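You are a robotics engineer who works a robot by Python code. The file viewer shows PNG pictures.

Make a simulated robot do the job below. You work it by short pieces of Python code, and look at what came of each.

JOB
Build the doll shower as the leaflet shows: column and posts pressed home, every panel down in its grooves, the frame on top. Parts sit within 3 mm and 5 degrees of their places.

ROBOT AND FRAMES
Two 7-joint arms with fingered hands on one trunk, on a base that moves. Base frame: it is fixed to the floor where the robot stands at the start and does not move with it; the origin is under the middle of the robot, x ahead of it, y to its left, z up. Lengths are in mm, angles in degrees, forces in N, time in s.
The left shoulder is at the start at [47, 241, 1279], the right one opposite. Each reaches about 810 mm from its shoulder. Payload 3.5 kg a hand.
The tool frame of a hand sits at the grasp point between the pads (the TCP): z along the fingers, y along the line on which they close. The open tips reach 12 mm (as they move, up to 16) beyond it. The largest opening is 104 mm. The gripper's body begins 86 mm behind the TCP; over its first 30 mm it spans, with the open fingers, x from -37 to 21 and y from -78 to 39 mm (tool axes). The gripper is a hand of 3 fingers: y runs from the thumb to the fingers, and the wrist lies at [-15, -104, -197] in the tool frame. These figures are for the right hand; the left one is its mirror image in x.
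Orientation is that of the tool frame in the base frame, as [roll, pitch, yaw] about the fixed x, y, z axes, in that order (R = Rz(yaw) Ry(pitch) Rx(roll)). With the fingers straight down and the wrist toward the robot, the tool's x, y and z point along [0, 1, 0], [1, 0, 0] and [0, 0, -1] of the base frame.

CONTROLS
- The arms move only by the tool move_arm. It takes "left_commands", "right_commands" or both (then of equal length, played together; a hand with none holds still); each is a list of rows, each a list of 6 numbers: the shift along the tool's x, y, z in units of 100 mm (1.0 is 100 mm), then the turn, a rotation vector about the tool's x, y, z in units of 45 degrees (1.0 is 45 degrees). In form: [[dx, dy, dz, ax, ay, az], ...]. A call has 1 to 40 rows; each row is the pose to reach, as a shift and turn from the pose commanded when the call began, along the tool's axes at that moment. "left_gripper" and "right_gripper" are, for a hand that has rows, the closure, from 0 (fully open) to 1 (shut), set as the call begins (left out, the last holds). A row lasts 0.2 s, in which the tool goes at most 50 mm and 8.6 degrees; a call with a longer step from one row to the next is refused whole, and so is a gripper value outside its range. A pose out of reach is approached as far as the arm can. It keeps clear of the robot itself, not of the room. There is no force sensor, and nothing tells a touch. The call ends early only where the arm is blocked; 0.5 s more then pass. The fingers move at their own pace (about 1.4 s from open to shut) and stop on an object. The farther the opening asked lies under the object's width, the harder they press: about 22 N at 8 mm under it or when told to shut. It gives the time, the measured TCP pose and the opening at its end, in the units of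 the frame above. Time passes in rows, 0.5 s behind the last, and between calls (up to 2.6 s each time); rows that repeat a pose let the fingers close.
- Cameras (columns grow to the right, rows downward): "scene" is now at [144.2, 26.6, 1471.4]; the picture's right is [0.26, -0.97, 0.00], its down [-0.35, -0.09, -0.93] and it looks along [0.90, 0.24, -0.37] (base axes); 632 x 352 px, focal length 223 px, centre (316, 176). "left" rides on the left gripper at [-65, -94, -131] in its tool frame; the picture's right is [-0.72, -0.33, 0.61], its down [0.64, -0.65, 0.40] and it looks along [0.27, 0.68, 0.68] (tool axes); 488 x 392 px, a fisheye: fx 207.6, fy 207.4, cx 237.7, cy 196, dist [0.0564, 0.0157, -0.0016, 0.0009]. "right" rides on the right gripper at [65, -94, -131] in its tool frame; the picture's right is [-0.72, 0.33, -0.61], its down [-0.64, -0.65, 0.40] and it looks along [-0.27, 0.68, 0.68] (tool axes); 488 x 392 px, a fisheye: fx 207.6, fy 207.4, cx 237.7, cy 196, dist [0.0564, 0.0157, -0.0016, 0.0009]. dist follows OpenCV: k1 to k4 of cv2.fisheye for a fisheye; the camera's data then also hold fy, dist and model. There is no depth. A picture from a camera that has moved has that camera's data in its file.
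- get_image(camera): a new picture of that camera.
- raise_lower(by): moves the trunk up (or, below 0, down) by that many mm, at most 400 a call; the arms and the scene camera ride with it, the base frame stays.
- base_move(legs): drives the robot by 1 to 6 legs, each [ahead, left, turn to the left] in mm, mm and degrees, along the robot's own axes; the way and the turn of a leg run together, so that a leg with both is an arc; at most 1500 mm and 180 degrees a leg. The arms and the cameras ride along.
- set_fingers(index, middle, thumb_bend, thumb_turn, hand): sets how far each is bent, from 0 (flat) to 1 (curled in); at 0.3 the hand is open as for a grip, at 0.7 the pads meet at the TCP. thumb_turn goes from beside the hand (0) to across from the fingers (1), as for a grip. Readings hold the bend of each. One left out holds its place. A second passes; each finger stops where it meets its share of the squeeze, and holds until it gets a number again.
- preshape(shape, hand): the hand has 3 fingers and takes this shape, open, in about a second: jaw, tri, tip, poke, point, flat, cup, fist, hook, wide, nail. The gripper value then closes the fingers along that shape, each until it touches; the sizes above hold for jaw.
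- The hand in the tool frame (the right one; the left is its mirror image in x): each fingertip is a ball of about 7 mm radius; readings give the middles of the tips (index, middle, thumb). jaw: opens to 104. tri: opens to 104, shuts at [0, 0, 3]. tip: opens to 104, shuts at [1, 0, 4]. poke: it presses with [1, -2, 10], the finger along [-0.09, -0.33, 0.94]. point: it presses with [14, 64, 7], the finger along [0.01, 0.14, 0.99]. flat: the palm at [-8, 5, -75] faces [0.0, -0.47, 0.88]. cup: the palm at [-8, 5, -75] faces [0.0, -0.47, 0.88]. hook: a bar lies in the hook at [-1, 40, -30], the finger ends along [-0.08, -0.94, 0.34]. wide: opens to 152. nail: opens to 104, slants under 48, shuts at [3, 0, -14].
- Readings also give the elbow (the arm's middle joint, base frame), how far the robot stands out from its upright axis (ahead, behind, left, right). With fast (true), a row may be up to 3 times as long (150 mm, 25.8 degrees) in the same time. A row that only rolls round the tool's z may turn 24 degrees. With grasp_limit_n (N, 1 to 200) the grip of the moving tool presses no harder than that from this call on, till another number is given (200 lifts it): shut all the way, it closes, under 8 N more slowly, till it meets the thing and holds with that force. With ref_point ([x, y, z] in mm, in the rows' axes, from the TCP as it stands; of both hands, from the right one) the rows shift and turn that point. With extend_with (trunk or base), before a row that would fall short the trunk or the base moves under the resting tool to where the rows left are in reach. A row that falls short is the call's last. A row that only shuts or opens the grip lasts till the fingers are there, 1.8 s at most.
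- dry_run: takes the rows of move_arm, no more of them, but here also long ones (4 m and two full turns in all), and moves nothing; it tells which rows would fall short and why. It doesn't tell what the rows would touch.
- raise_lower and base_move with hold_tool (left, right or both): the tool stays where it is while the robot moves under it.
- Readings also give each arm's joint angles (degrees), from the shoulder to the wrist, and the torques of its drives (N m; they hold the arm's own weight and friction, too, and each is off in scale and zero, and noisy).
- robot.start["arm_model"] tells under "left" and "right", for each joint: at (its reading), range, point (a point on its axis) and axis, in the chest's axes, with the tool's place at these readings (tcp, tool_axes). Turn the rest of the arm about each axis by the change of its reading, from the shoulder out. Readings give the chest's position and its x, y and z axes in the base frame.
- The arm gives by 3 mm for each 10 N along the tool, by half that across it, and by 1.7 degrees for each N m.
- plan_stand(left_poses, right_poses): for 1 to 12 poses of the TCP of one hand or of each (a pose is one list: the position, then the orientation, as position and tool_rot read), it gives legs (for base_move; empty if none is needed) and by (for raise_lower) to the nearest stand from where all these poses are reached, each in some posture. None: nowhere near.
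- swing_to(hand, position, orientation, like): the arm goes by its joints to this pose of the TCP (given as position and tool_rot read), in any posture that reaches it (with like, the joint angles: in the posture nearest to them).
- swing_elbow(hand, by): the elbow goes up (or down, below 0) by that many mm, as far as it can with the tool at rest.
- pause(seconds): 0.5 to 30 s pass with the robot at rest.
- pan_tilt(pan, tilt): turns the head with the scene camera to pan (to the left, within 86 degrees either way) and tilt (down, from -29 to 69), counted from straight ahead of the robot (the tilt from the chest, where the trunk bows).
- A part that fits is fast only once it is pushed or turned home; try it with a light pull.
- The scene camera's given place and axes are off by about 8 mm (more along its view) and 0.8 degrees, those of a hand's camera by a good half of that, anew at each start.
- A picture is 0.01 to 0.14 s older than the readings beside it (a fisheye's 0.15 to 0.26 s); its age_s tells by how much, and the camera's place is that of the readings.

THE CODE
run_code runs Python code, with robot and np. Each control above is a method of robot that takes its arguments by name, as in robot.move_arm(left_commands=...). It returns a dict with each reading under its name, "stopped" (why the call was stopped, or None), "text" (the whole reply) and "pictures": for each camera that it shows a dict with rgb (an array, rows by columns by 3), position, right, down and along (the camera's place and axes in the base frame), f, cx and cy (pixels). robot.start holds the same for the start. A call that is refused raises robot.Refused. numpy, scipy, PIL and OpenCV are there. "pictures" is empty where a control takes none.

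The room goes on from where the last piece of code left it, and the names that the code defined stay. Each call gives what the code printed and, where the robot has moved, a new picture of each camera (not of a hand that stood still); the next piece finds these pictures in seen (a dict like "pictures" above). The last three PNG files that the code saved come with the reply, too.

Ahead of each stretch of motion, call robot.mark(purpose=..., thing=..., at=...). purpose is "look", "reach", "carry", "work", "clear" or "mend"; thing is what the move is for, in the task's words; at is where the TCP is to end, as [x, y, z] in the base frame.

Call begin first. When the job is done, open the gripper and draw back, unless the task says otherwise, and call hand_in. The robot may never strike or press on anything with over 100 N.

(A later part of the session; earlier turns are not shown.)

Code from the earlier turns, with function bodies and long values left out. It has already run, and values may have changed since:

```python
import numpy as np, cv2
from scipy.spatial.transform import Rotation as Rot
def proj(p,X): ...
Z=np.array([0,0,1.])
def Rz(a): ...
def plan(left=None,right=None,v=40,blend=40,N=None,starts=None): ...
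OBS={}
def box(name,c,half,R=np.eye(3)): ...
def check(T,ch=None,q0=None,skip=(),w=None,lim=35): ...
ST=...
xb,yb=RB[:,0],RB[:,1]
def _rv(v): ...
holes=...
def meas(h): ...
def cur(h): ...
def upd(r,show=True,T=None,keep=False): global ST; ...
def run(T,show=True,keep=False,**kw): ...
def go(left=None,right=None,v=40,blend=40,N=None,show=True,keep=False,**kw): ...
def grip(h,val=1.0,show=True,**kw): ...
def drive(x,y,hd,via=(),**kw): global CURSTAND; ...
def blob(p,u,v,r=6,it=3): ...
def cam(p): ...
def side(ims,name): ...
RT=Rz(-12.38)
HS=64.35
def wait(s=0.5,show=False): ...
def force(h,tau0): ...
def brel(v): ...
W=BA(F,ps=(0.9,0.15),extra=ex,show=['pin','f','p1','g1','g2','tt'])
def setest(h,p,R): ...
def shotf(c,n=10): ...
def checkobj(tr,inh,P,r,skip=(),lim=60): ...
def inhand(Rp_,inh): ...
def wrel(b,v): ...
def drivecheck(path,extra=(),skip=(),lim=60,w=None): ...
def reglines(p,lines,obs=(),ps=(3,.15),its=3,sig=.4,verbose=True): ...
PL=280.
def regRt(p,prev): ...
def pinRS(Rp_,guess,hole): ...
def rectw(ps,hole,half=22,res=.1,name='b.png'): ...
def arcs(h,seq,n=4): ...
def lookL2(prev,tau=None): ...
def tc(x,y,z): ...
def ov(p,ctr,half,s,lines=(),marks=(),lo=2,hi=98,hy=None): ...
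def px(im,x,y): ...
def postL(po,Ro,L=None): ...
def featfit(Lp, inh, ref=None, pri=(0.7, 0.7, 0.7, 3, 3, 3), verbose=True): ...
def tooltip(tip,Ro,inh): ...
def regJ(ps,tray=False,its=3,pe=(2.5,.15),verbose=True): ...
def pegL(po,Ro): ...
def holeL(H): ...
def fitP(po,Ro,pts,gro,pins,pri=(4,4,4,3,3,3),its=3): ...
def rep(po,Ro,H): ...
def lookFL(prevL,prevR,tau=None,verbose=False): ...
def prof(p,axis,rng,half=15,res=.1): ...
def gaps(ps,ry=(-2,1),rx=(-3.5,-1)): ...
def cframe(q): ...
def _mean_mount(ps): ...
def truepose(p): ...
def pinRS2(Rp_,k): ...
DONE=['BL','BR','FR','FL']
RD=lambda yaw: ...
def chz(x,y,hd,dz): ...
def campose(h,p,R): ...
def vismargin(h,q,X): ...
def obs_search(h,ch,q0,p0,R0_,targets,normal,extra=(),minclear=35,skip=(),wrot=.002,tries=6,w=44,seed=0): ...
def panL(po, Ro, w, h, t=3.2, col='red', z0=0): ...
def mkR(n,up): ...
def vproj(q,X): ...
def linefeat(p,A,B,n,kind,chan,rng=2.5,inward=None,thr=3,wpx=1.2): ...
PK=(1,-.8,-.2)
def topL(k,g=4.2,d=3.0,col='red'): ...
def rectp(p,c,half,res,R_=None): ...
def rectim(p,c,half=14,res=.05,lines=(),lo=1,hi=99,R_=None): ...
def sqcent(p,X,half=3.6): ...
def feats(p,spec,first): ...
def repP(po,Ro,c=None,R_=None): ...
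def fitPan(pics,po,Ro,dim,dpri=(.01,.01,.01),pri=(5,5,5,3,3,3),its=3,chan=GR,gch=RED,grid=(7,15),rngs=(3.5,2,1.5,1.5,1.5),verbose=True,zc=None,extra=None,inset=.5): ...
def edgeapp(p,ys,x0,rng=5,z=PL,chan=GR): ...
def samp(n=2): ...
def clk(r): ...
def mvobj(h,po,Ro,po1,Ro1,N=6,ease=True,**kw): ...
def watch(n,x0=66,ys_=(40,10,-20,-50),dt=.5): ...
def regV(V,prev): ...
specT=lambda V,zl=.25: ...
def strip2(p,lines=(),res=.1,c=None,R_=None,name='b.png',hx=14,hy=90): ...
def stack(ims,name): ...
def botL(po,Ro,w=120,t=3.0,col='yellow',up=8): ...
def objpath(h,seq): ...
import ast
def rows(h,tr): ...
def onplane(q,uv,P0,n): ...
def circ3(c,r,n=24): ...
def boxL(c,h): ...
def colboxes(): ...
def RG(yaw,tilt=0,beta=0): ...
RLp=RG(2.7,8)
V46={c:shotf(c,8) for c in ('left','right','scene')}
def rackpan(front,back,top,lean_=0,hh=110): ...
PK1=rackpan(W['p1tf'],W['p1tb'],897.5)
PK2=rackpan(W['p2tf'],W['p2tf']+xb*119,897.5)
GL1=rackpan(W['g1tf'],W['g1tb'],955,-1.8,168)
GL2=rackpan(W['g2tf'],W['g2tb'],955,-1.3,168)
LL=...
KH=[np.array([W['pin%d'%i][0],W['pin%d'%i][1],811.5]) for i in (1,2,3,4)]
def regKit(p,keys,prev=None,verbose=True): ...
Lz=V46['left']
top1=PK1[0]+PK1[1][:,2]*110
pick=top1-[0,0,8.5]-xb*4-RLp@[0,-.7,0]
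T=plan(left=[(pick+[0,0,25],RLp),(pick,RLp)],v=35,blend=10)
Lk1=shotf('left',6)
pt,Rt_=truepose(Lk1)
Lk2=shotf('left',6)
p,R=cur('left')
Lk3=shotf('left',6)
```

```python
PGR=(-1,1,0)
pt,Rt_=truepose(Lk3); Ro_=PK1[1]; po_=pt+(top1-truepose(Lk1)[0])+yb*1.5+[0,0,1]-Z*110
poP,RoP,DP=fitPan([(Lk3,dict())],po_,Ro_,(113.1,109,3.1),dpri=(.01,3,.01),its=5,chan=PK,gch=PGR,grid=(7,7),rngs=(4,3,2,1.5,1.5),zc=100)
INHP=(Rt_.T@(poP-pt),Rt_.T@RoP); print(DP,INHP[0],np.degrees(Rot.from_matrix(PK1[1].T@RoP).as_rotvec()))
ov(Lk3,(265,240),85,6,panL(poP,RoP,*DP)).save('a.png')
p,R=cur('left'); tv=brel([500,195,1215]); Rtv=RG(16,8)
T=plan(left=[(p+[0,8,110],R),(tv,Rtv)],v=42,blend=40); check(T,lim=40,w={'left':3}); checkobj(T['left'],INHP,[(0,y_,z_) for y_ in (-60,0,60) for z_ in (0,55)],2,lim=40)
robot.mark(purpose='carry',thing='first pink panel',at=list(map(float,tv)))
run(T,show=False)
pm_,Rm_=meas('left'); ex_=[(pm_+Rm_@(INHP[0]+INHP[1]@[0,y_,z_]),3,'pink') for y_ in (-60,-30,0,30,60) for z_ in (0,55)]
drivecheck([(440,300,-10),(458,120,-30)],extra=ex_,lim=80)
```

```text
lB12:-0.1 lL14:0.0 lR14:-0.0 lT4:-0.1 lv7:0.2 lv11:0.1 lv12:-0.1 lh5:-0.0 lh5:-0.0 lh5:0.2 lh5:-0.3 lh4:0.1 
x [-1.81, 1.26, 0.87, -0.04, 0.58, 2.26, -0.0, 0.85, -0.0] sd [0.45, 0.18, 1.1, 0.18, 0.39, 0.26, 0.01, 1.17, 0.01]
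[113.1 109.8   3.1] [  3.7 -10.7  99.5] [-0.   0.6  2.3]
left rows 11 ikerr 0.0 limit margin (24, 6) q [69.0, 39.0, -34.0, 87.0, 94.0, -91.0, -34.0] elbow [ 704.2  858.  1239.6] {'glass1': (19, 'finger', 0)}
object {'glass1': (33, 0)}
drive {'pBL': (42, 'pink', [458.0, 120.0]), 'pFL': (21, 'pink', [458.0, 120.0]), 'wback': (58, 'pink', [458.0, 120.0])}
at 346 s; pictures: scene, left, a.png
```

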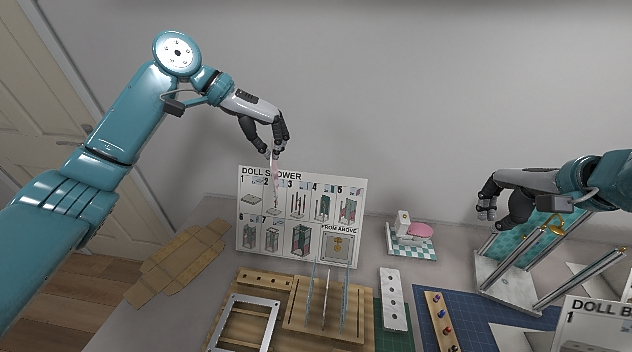

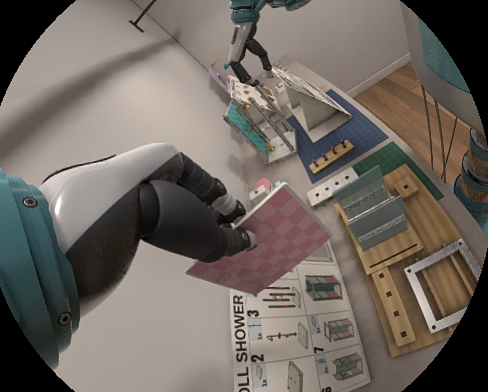

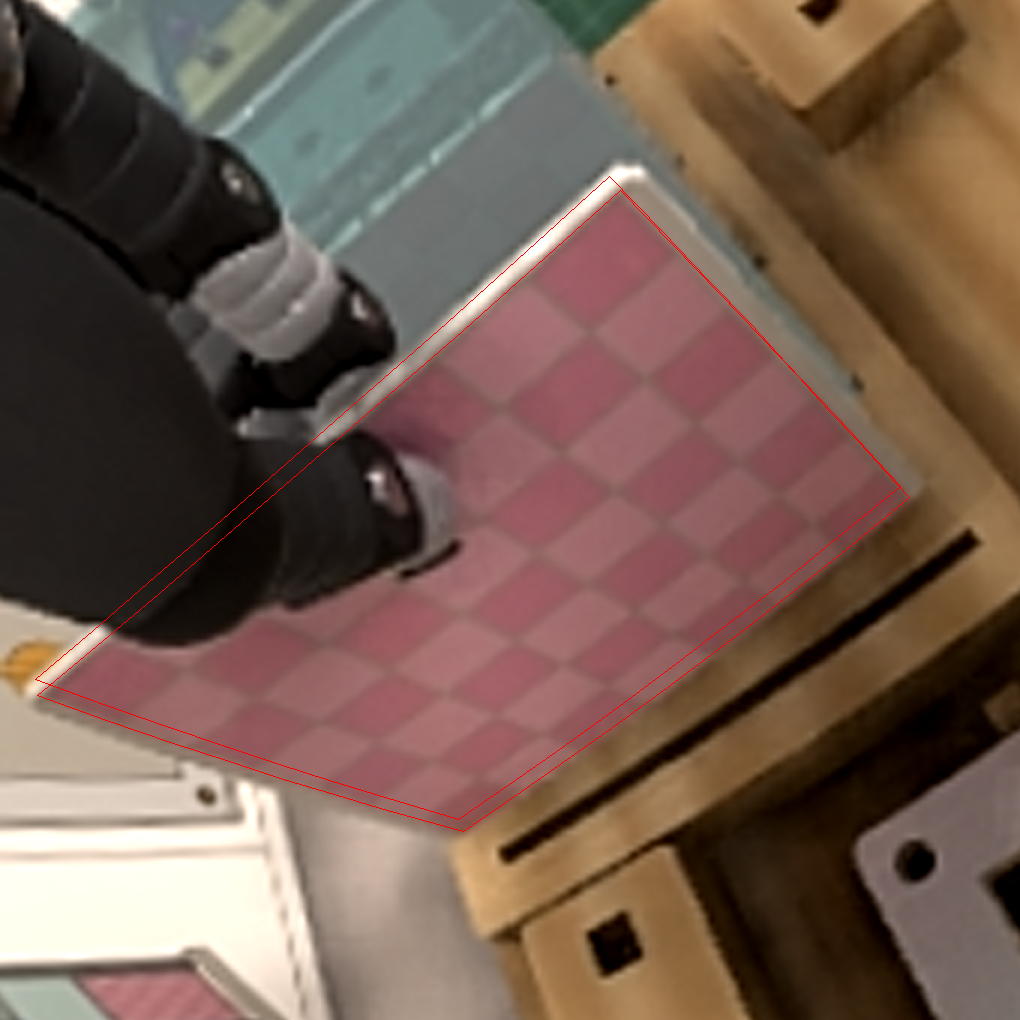

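```python
def src_of(name):
    for nm in ['lib','lib2','lib3','lib4','lib5','lib6','lib7','lib8','lib9','lib10']:
        s=globals()[nm]
        for node in ast.parse(s).body:
            if isinstance(node,ast.FunctionDef) and node.name==name: print('#',nm); print(ast.get_source_segment(s,node))
src_of('drive'); src_of('corr'); src_of('cam'); src_of('tag'); src_of('shot')
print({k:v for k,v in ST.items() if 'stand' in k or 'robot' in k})
```

```text
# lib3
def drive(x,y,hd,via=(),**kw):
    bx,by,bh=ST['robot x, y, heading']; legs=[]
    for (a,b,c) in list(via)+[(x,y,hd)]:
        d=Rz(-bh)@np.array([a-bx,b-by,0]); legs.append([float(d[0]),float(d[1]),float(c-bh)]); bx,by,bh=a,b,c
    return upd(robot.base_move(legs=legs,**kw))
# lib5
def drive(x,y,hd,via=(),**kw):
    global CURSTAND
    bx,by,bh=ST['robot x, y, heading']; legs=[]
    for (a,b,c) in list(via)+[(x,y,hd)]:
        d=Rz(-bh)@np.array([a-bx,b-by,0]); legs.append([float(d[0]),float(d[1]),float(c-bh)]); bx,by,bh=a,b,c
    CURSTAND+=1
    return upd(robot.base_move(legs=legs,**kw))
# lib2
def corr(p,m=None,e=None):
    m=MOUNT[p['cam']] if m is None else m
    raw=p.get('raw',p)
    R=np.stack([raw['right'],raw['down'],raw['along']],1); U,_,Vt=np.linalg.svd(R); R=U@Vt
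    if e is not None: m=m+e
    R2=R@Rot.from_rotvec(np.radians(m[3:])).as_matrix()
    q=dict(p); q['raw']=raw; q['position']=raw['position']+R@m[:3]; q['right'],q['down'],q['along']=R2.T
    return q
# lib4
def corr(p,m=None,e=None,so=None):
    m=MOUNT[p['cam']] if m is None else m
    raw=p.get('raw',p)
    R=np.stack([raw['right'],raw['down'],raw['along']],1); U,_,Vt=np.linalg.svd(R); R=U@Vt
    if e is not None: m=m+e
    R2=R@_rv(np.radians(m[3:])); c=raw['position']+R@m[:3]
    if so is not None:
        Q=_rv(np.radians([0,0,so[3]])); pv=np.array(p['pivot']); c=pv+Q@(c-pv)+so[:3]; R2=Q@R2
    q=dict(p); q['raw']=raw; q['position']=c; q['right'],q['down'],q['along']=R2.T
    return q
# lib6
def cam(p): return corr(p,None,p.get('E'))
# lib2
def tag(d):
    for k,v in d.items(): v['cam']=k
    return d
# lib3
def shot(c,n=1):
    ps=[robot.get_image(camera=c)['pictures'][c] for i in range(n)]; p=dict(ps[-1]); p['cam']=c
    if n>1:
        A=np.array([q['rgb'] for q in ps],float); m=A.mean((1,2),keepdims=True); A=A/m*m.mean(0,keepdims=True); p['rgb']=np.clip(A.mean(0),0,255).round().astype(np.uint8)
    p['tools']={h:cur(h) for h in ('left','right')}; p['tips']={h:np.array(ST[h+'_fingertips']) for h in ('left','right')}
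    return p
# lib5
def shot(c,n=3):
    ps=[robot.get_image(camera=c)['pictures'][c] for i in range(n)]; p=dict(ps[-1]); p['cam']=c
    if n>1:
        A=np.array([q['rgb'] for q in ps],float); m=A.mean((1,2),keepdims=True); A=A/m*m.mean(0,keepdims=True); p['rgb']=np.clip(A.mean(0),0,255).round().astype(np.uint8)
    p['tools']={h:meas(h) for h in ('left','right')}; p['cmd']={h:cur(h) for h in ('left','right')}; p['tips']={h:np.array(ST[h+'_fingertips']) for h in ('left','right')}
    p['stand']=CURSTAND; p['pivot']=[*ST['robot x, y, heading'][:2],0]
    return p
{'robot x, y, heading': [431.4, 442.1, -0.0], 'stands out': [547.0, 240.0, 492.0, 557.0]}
at 346 s; pictures: none, as the robot has not moved
```

```python
drivecheck([(455,165,0),(458,120,-30)],extra=ex_,lim=80)
robot.mark(purpose='carry',thing='first pink panel',at=list(map(float,wrel([458,120,-30],[500,195,1215]))))
r=drive(458,120,-30,via=[(455,165,0)]); wait()
V47={c:shotf(c,8) for c in ('left','right','scene')}
```

```text
drive {'pBL': (42, 'pink', [458.0, 120.0]), 'pFR': (67, 'rfinger', [455.0, 165.0]), 'pFL': (21, 'pink', [458.0, 120.0]), 'wback': (58, 'pink', [458.0, 120.0])}
t 349.1 base [449.7, 121.5, -29.2] chest [464.7, 112.9, 1317.2] trunk [-411.0, 343.0]
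  left [983.4, 44.4, 1214.7] [172.0, 0.1, -13.7] w 0.1 q [68.7, 38.6, -32.5, 87.0, 93.3, -92.1, -33.9] el [893.1, 351.2, 1236.3]
  right [724.3, -298.8, 1168.3] [-179.6, -0.1, 70.1] w 13.4 q [71.5, 58.4, -53.5, 126.5, 62.0, -88.0, 50.2] el [391.7, -403.3, 1267.7]
at 350 s; pictures: scene, right, left
```

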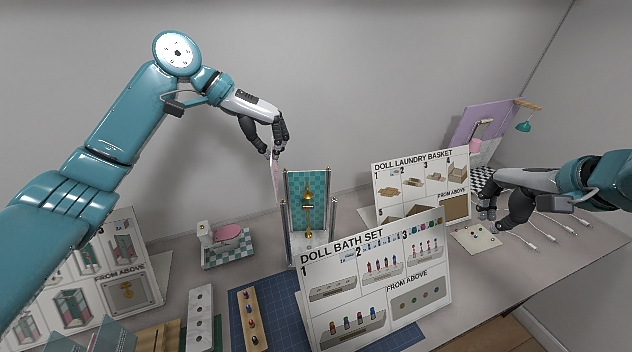

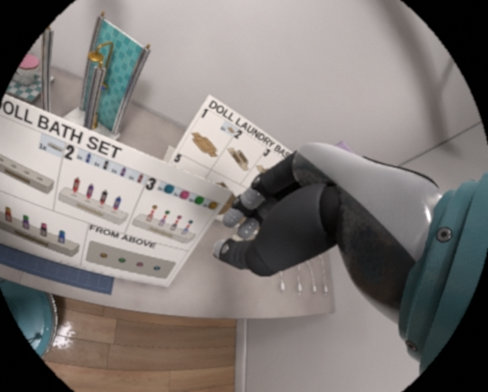

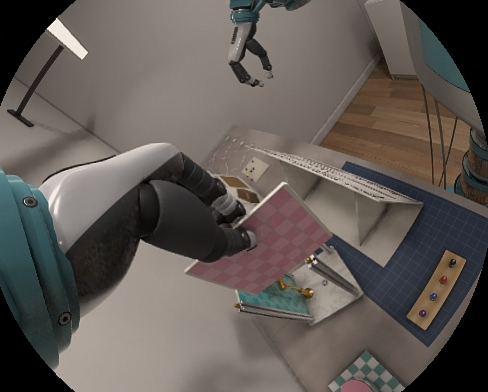

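```python
for c in V47: V47[c].pop('E',None)
spLw=dict(pins=['BL','FL'],holes=['D'],sh=.6,gro=[('BL',(0,1),20,260,14),('FL',(0,1),20,260,14),('BL',(-1,0),20,260,14)],edges={'L':(-50,50),'F':(-30,50)})
spS=dict(pins=['BL','BR','FR','FL'])
mk_=[holes[k]+[0,0,PL+6.3] for k in DONE]+[holes['D']]
side([ov(V47['left'],tc(0,40,150),75,6,topL('FL')+topL('BL'),mk_),ov(V47['scene'],tc(0,40,250),56,8,(),mk_)],'a.png')
```

```text
at 350 s; pictures: a.png
```

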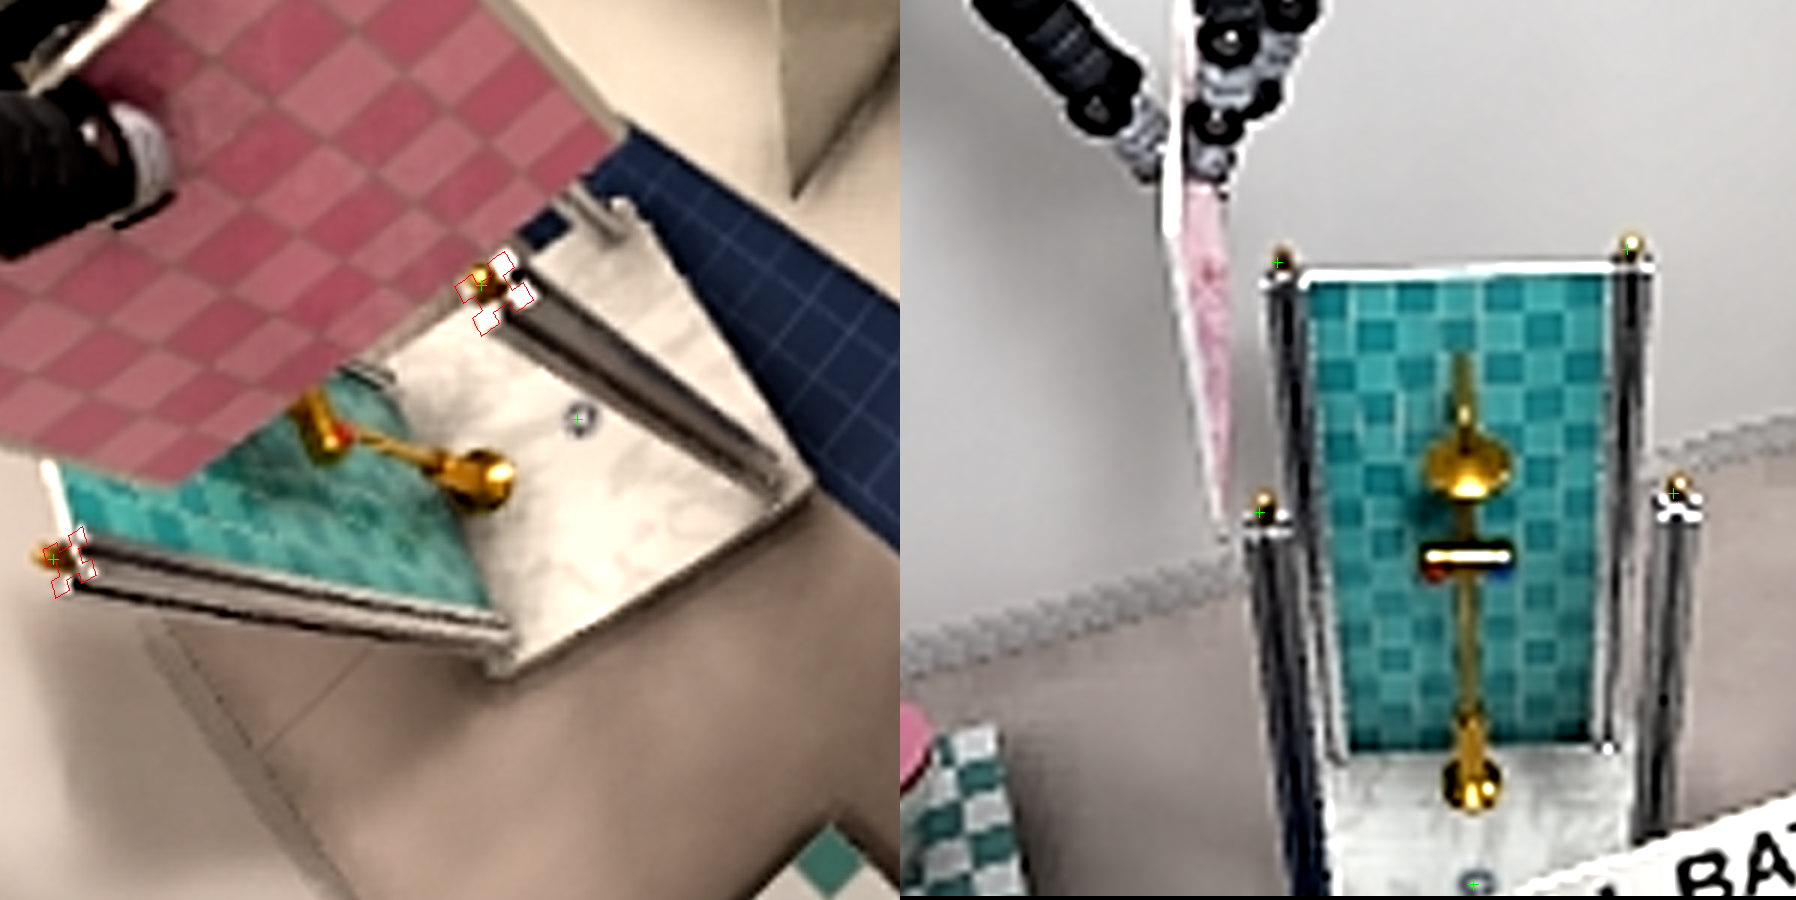

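```python
spLw['sq']=[('FL',-1,1,.3),('FL',-1,-1,.3)]
regJ([(V47['left'],spLw),(V47['scene'],spS)],tray=True)
def fitPink(Lp,inh,verbose=True,dpri=(.01,.01,.01),**kw):
    po_,Ro_=inhand(Lp,inh); po,Ro,D=fitPan([(Lp,dict())],po_,Ro_,DP,dpri=dpri,its=4,chan=PK,gch=PGR,grid=(7,7),rngs=(2.5,2,1.5,1.5),zc=100,verbose=verbose,pri=(2,2,2,2,2,2),**kw)
    pt,Rt_=truepose(Lp); return po,Ro,(Rt_.T@(po-pt),Rt_.T@Ro),D
RWL=RT@Rz(90); CL=tc(0,HS,PL)
poP,RoP,INHP,_=fitPink(V47['left'],INHP); repP(poP,RoP,CL,RWL); print(INHP[0])
setest('left',*truepose(V47['left']))
side([ov(V47['left'],poP+[0,0,30],75,6,panL(poP,RoP,*DP)),ov(V47['scene'],tc(0,64,330),45,10,panL(poP,RoP,119.3,110,3))],'a.png')
```

```text
left E [-0.16, 0.92, 1.45, 0.05, -0.11, -0.0] pts [[-0.0, -0.1], [-0.1, 0.1], [-0.2, 0.2], [0.1, 0.2], [-0.1, 0.0]] lines [(14, 0.1), (14, -0.4), (14, -0.0), (22, -0.0), (22, -0.1)]
scene E [-0.5, 1.07, -0.58, -0.02, -0.02, 0.01] pts [[-0.2, -0.2], [0.1, -0.1], [-0.0, 0.4], [-0.0, 0.0]] lines []
tray [1018.5  -44.8  798.1] -14.02
lB14:0.2 lL14:0.2 lR10:0.0 lT4:0.0 lv7:-0.1 lv12:0.0 lv12:-0.1 lh7:-0.2 lh7:0.0 lh6:-0.1 lh5:0.1 lh5:-0.3 lh4:0.1 
x [-0.15, -0.21, -0.44, 0.04, 0.36, 0.94, 0.0, -0.0, -0.0] sd [0.4, 0.16, 0.54, 0.13, 0.16, 0.23, 0.01, 0.01, 0.01]
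bottom mid [10.3 49.7 36.7] rot [0.04, 1.22, 3.63] corners + [  6.5 109.1  36.7] - [14.1 -9.7 36.6]
[  3.8 -10.  100.1]
at 350 s; pictures: a.png
```

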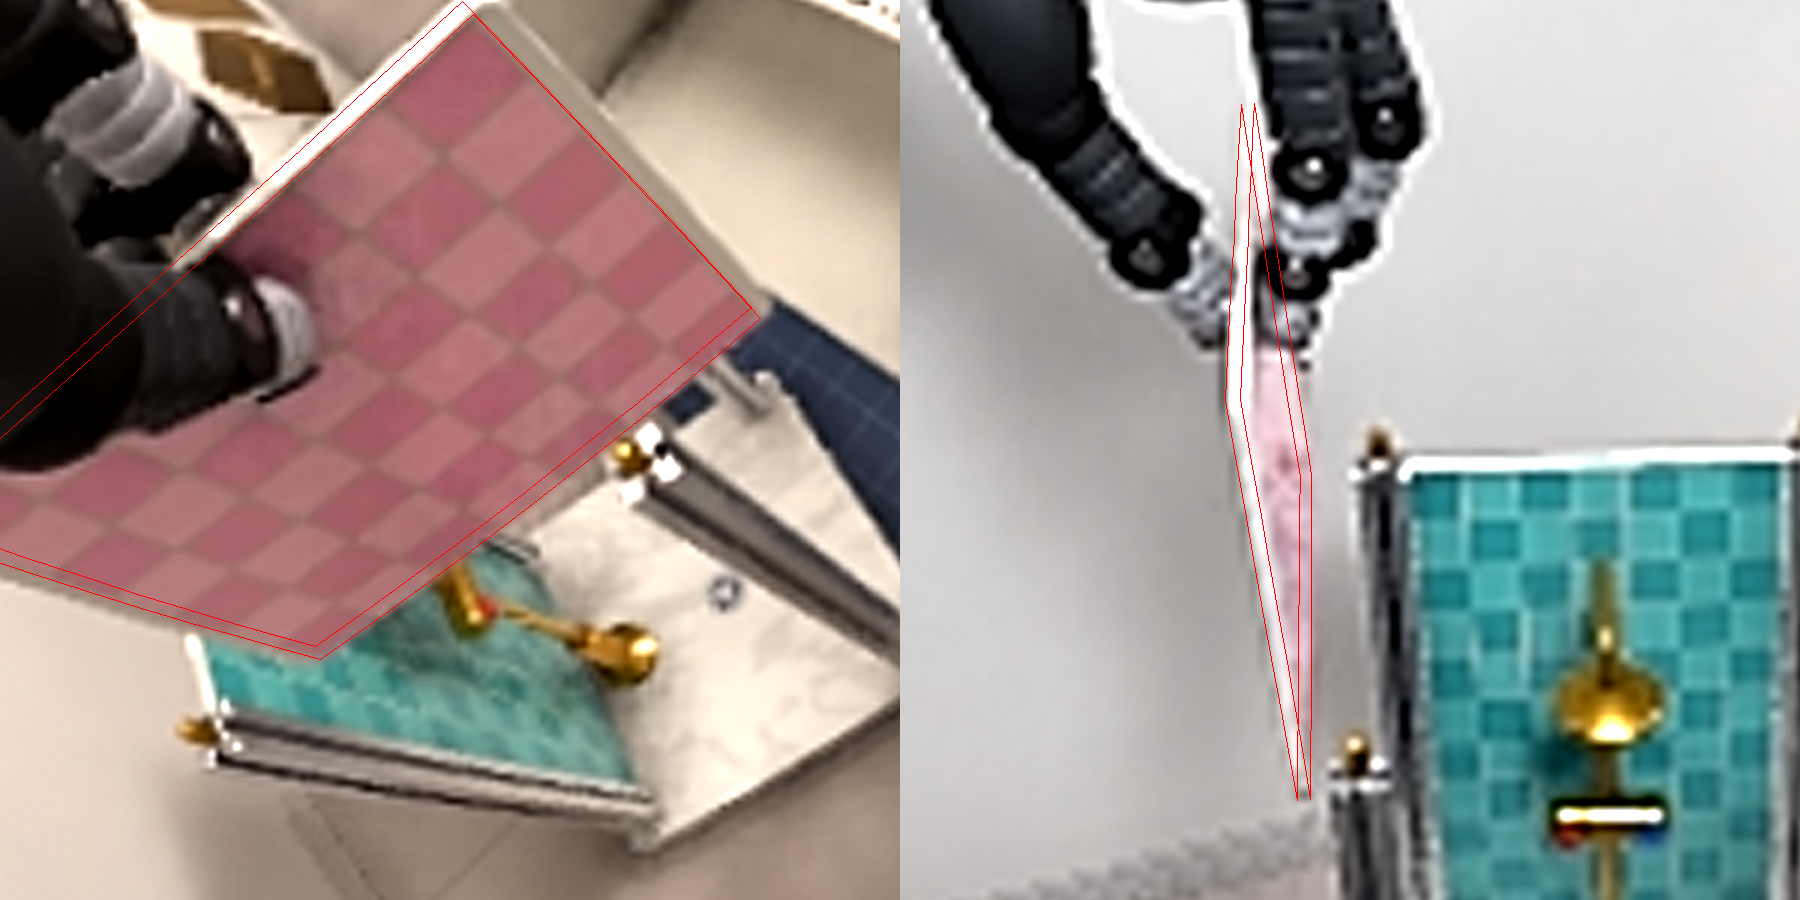

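```python
Ro1p=RWL@_rv(np.radians([-1.0,0,0])); po1p=CL+[0,0,17.5]
p,R=cur('left'); Wl=objpath('left',[(poP,RoP,0),(po1p+[0,0,12],Ro1p,1),(po1p,Ro1p,1)])
T=plan(left=Wl,N=5,blend=10); check(T,lim=40,w={'left':3}); checkobj(T['left'],INHP,[(0,y_,0) for y_ in np.linspace(-60,60,13)],1.5,lim=40)
robot.mark(purpose='carry',thing='first pink panel into the left grooves',at=list(map(float,Wl[-1][0])))
run(T,show=False,keep=True); wait(0.8)
def lookLw(prev,inh,spec=None,verbose=False):
    V={c:shotf(c,8) for c in ('left','scene')}
    for c in V: V[c]['E']=prev[c]['E'].copy()
    regJ([(V['left'],spec or spLw),(V['scene'],dict(pins=['BR','FR']))],verbose=verbose)
    return V
V48=lookLw(V47,INHP,verbose=True); poP,RoP,INHP,_=fitPink(V48['left'],INHP); repP(poP,RoP,CL,RWL); print(INHP[0])
def strip3(p,lines=(),c=None,R_=None,off=0,res=.09,hx=16,hy=82):
    im=rectim(p,c+R_[:,1]*off,hy,res,lines,R_=R_); n=im.width; k=int(hx/res); return im.crop((0,n//2-k,n,n//2+k))
stack([strip3(V48['left'],(),CL,RWL),strip3(V48['left'],topL('FL',4.3,3.8)+topL('BL',4.3,3.8)+botL(poP,RoP,119.3),CL,RWL)],'b.png')
ov(V48['scene'],tc(0,64,320),35,12,panL(poP,RoP,119.3,110,3)).save('a.png')
```

```text
left rows 5 ikerr 0.0 limit margin (23, 6) q [76.0, 33.0, -41.0, 68.0, 94.0, -90.0, -48.0] elbow [ 898.1  316.1 1259.8] {}
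object {'pBL': (3, 4), 'pFL': (1, 4), 'wback': (21, 4)}
left E [-2.05, 0.14, 1.42, 0.14, -0.11, -0.0] pts [[-0.2, -0.2], [-0.1, -0.0], [-0.1, -0.1], [0.3, 0.0], [-0.2, 0.2]] lines [(14, 0.2), (10, -0.1), (14, -0.0), (22, -0.1), (22, 0.1)]
scene E [-0.32, 1.12, -0.25, -0.03, -0.01, 0.01] pts [[0.1, -0.2], [-0.1, 0.3]] lines []
lB13:0.1 lL14:0.1 lR14:-0.0 lT4:0.0 lv4:0.0 lv7:-0.0 lv12:0.0 lv12:-0.1 lh8:-0.2 lh6:0.0 lh6:-0.1 lh5:0.2 lh5:-0.3 lh4:0.1 
x [0.06, -0.01, 0.08, 0.09, 0.08, -0.04, 0.0, -0.0, 0.0] sd [0.4, 0.15, 0.53, 0.12, 0.16, 0.22, 0.01, 0.01, 0.01]
bottom mid [ 0.4 -0.6 16.8] rot [-1.04, 0.06, 0.12] corners + [ 0.2 58.9 15.7] - [  0.5 -60.1  17.9]
[  3.7  -9.9 100. ]
at 352 s; pictures: scene, left, b.png, a.png
```

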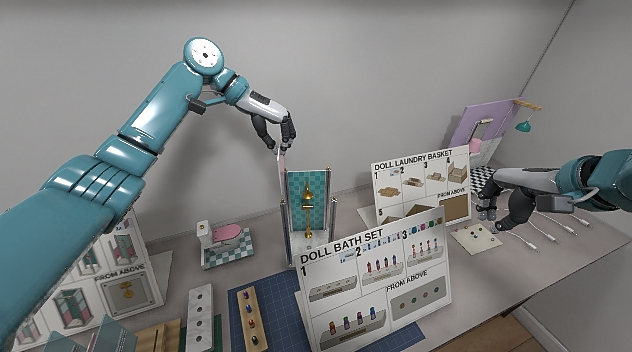

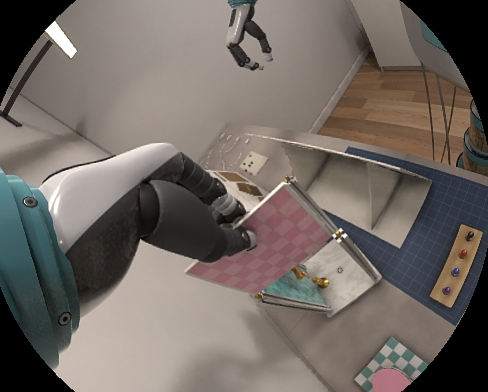

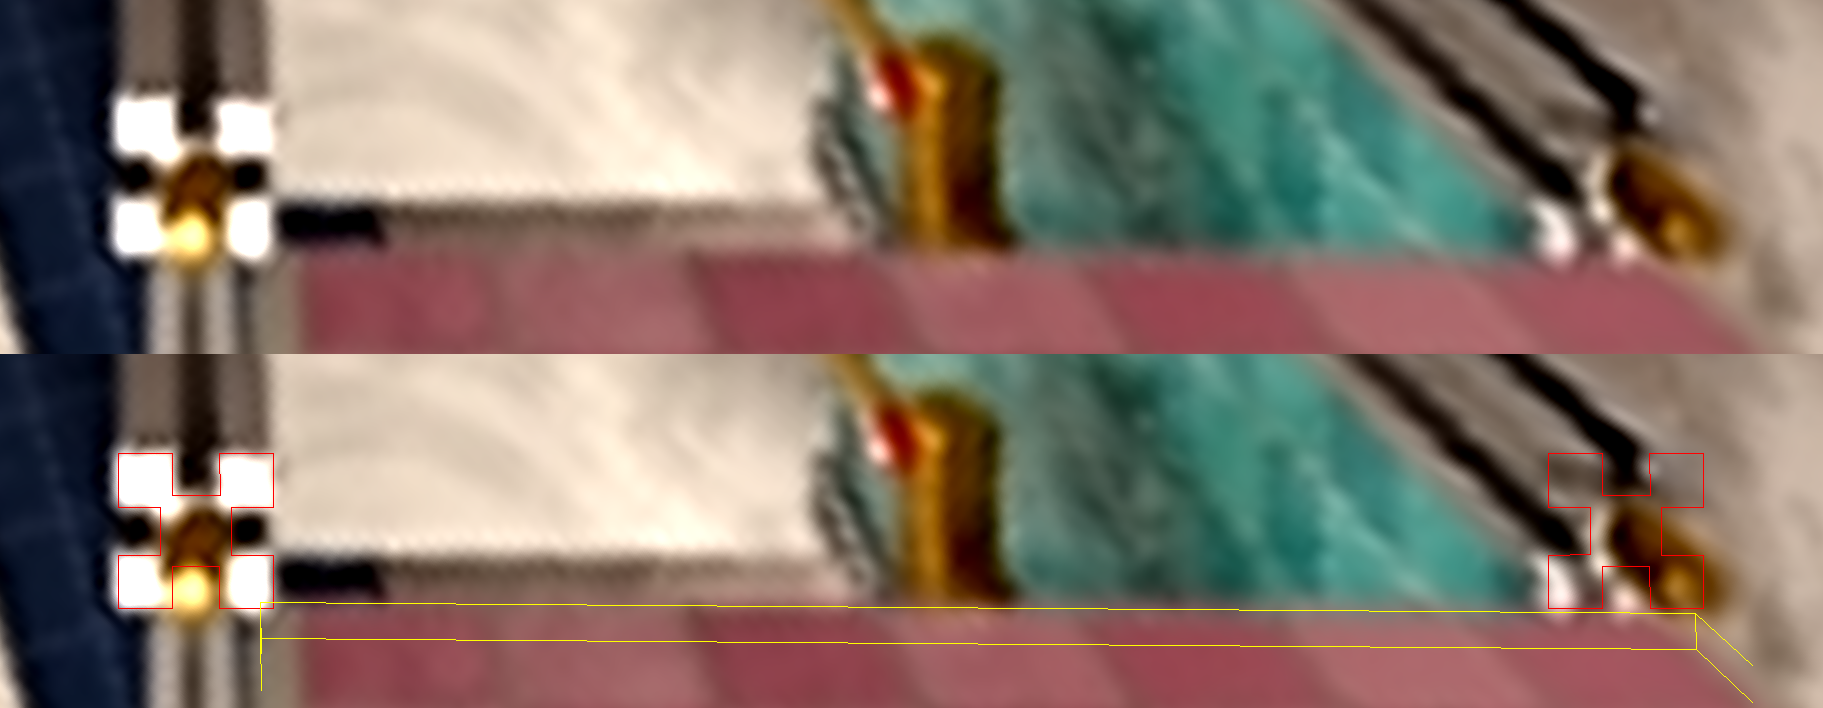

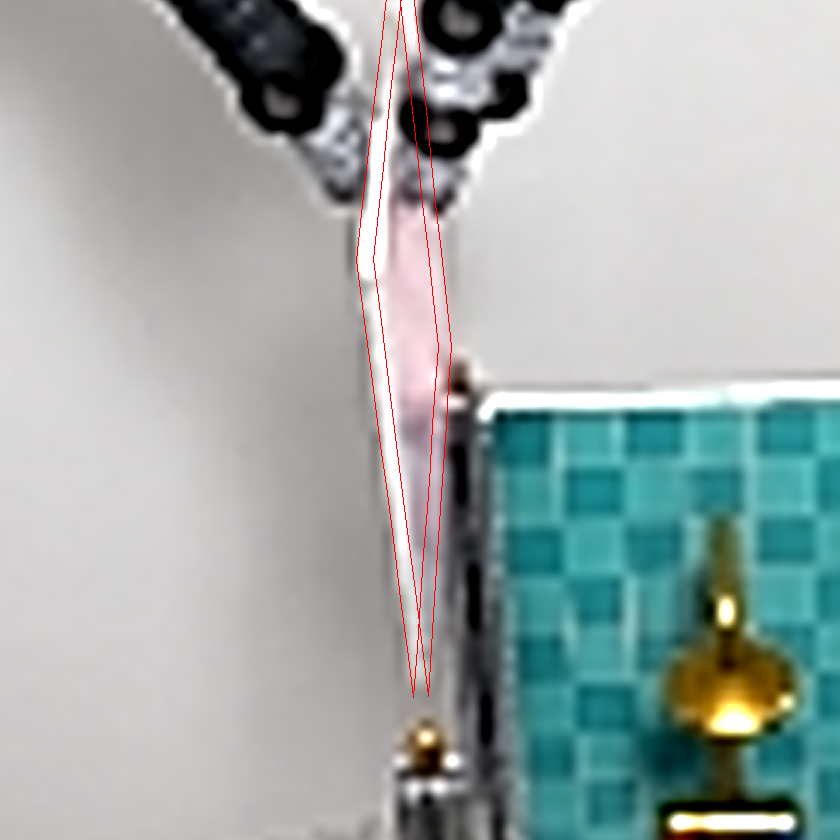

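```python
spLw['sq']=[('FL',-1,1,.25),('FL',-1,-1,.25),('FL',1,1,.25)]
po2p=CL+RWL@[0,0,3.6]
mvobj('left',poP,RoP,po2p,Ro1p,N=4); wait(0.6); tauL=np.array(ST['left_joint torques'])
V49=lookLw(V48,INHP,verbose=True); poP,RoP,INHP,_=fitPink(V49['left'],INHP); repP(poP,RoP,CL,RWL); print(INHP[0])
stack([strip3(V49['left'],(),CL,RWL),strip3(V49['left'],topL('FL',4.3,3.8)+topL('BL',4.3,3.8)+botL(poP,RoP,119.3),CL,RWL)],'b.png')
side([ov(V49['scene'],tc(-20,64,300),30,14),ov(V49['scene'],tc(-20,64,300),30,14,panL(poP,RoP,119.3,110,3)+topL('FL'))],'a.png')
```

```text
left E [-1.04, 2.59, 1.81, 0.07, -0.1, 0.06] pts [[-0.2, -0.4], [0.1, -0.2], [-0.1, -0.1], [0.3, -0.1], [-0.3, 0.1], [0.0, 0.3]] lines [(14, 0.1), (10, -0.1), (14, -0.0), (22, -0.1), (22, 0.0)]
scene E [-0.32, 1.14, -0.23, -0.03, -0.01, 0.01] pts [[0.0, -0.2], [-0.1, 0.3]] lines []
lB14:0.1 lL14:0.2 lR14:0.0 lT4:0.0 lv4:-0.1 lv6:0.0 lv11:0.0 lv12:-0.1 lh9:-0.2 lh8:-0.0 lh6:-0.1 lh6:0.2 lh5:-0.4 lh4:0.1 
x [-0.12, -0.07, -0.3, 0.03, 0.02, 0.17, 0.0, -0.0, -0.0] sd [0.39, 0.14, 0.48, 0.12, 0.16, 0.19, 0.01, 0.01, 0.01]
bottom mid [-0.9 -0.9  3.2] rot [-0.95, 0.06, -0.2] corners + [-0.7 58.6  2.3] - [ -1.1 -60.4   4.2]
[  3.7  -9.8 100.3]
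at 354 s; pictures: scene, left, b.png, a.png
```

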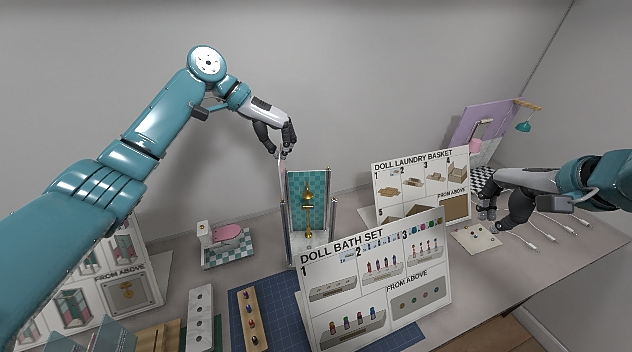

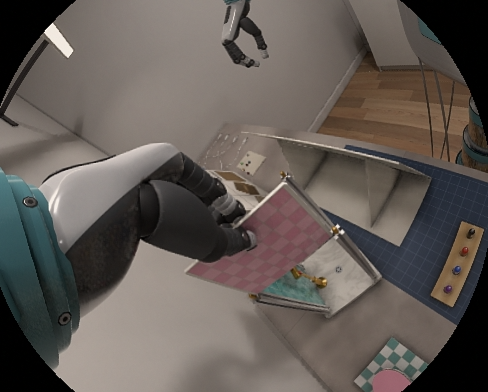

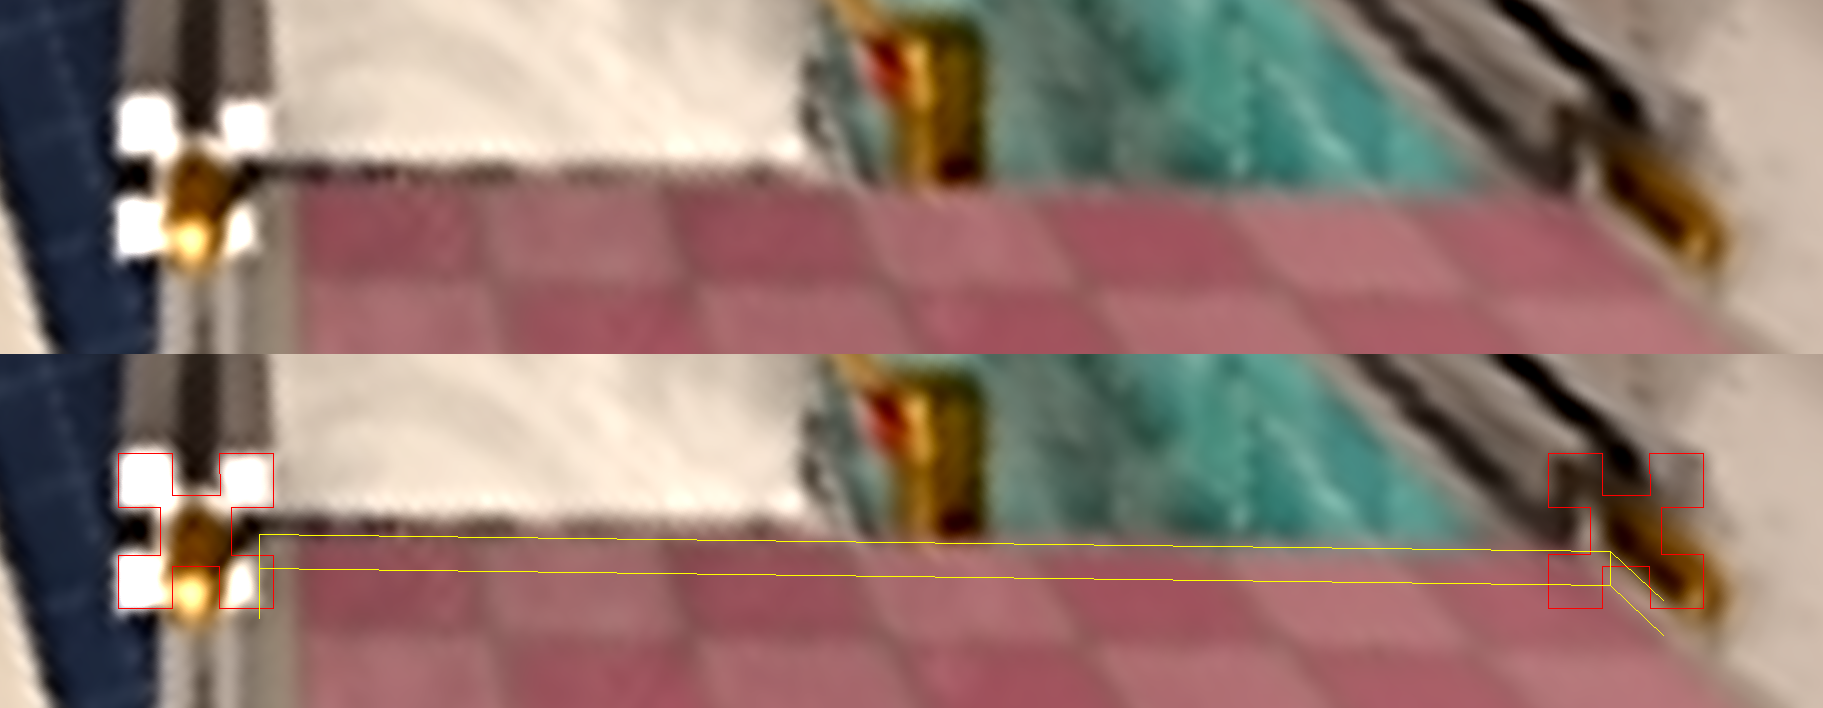

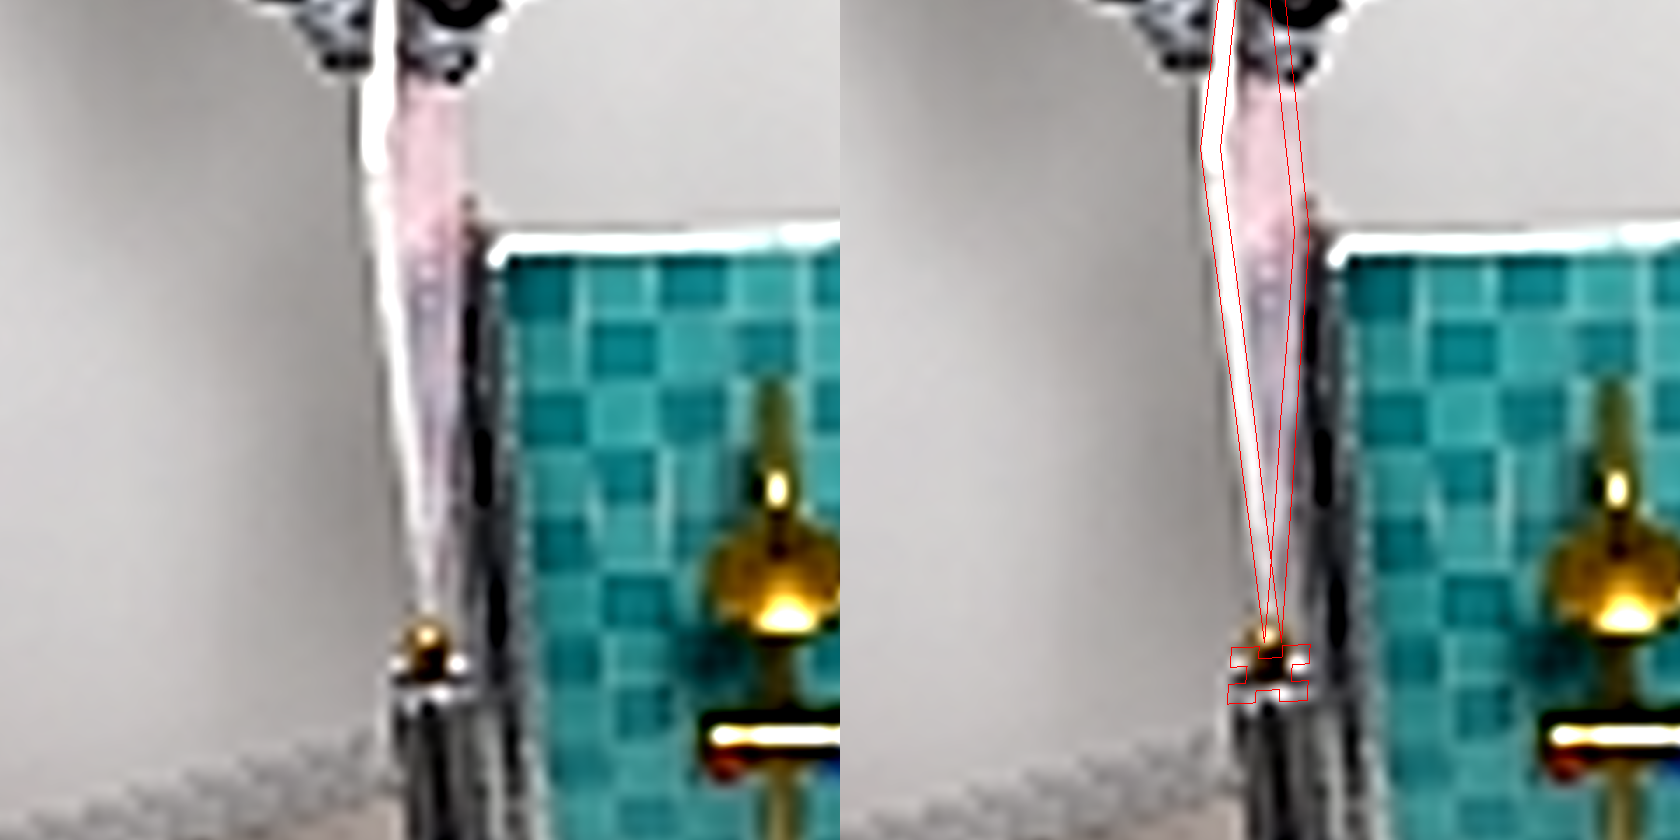

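```python
mvobj('left',poP,RoP,CL+RWL@[0,0,2.3],RWL@_rv(np.radians([-.95,0.06,-0.05])),N=2); wait(0.5)
V50=lookLw(V49,INHP); poP,RoP,INHP,_=fitPink(V50['left'],INHP,verbose=False); repP(poP,RoP,CL,RWL); print(INHP[0],force('left',tauL))
stack([strip3(V50['left'],(),CL,RWL),strip3(V50['left'],topL('FL',4.3,3.8)+topL('BL',4.3,3.8)+botL(poP,RoP,119.3),CL,RWL)],'b.png')
```

```text
bottom mid [0.2 0.9 2.8] rot [-1.0, 0.08, -0.31] corners + [ 0.5 60.4  1.8] - [ -0.2 -58.6   3.9]
[  3.7  -9.8 100.1] [ 0.1 -0.1 -0.2]
at 355 s; pictures: scene, b.png
```

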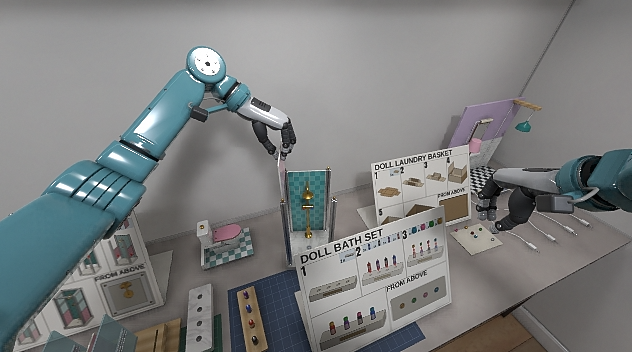

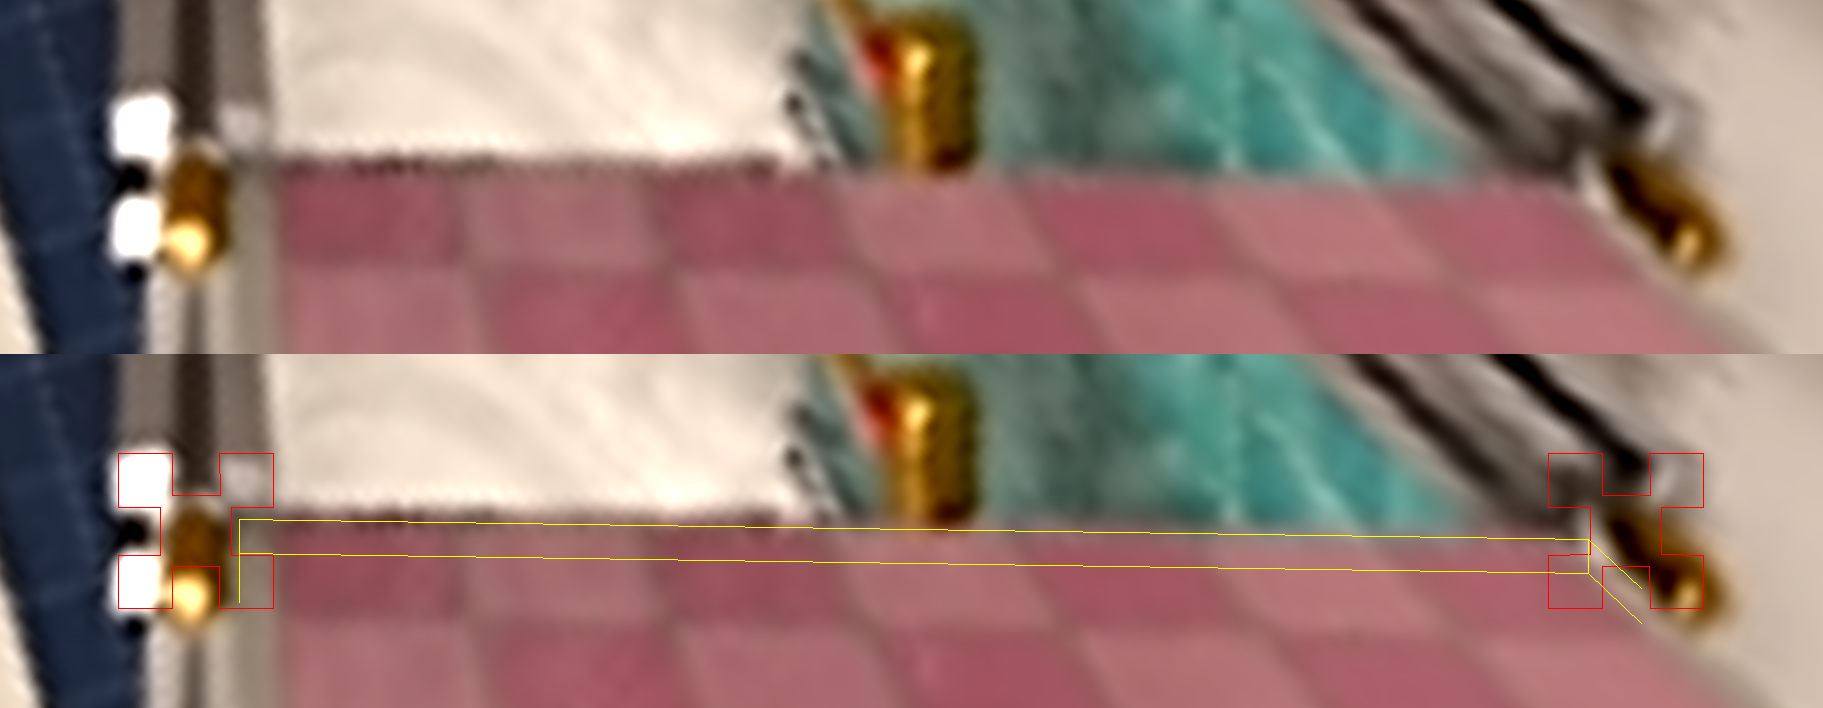

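```python
spLw['sq']=[('FL',-1,1,.25),('FL',-1,-1,.25)]
mvobj('left',poP,RoP,CL+RWL@[0.25,0.6,-6.2],RWL@_rv(np.radians([-.9,0.08,-0.05])),N=5); wait(0.5)
V51=lookLw(V50,INHP); INH0=INHP; poP,RoP,INHP,_=fitPink(V51['left'],INHP,verbose=False); repP(poP,RoP,CL,RWL); print(INHP[0],force('left',tauL),ST['left_fingertips'])
stack([strip3(V51['left'],(),CL,RWL),strip3(V51['left'],topL('FL',4.3,3.8)+topL('BL',4.3,3.8)+botL(poP,RoP,119.3),CL,RWL)],'b.png')
```

```text
bottom mid [-0.7  0.2 -6.4] rot [-1.18, 0.24, 0.22] corners + [-0.9 59.6 -7.7] - [ -0.4 -59.3  -5.2]
[  4.1  -9.6 100.3] [ 0.4  0.7 -0.3] [[-6.1, 7.7, 4.0], [10.5, 6.3, 4.0], [-2.0, -5.7, 3.2]]
at 357 s; pictures: scene, left, b.png
```

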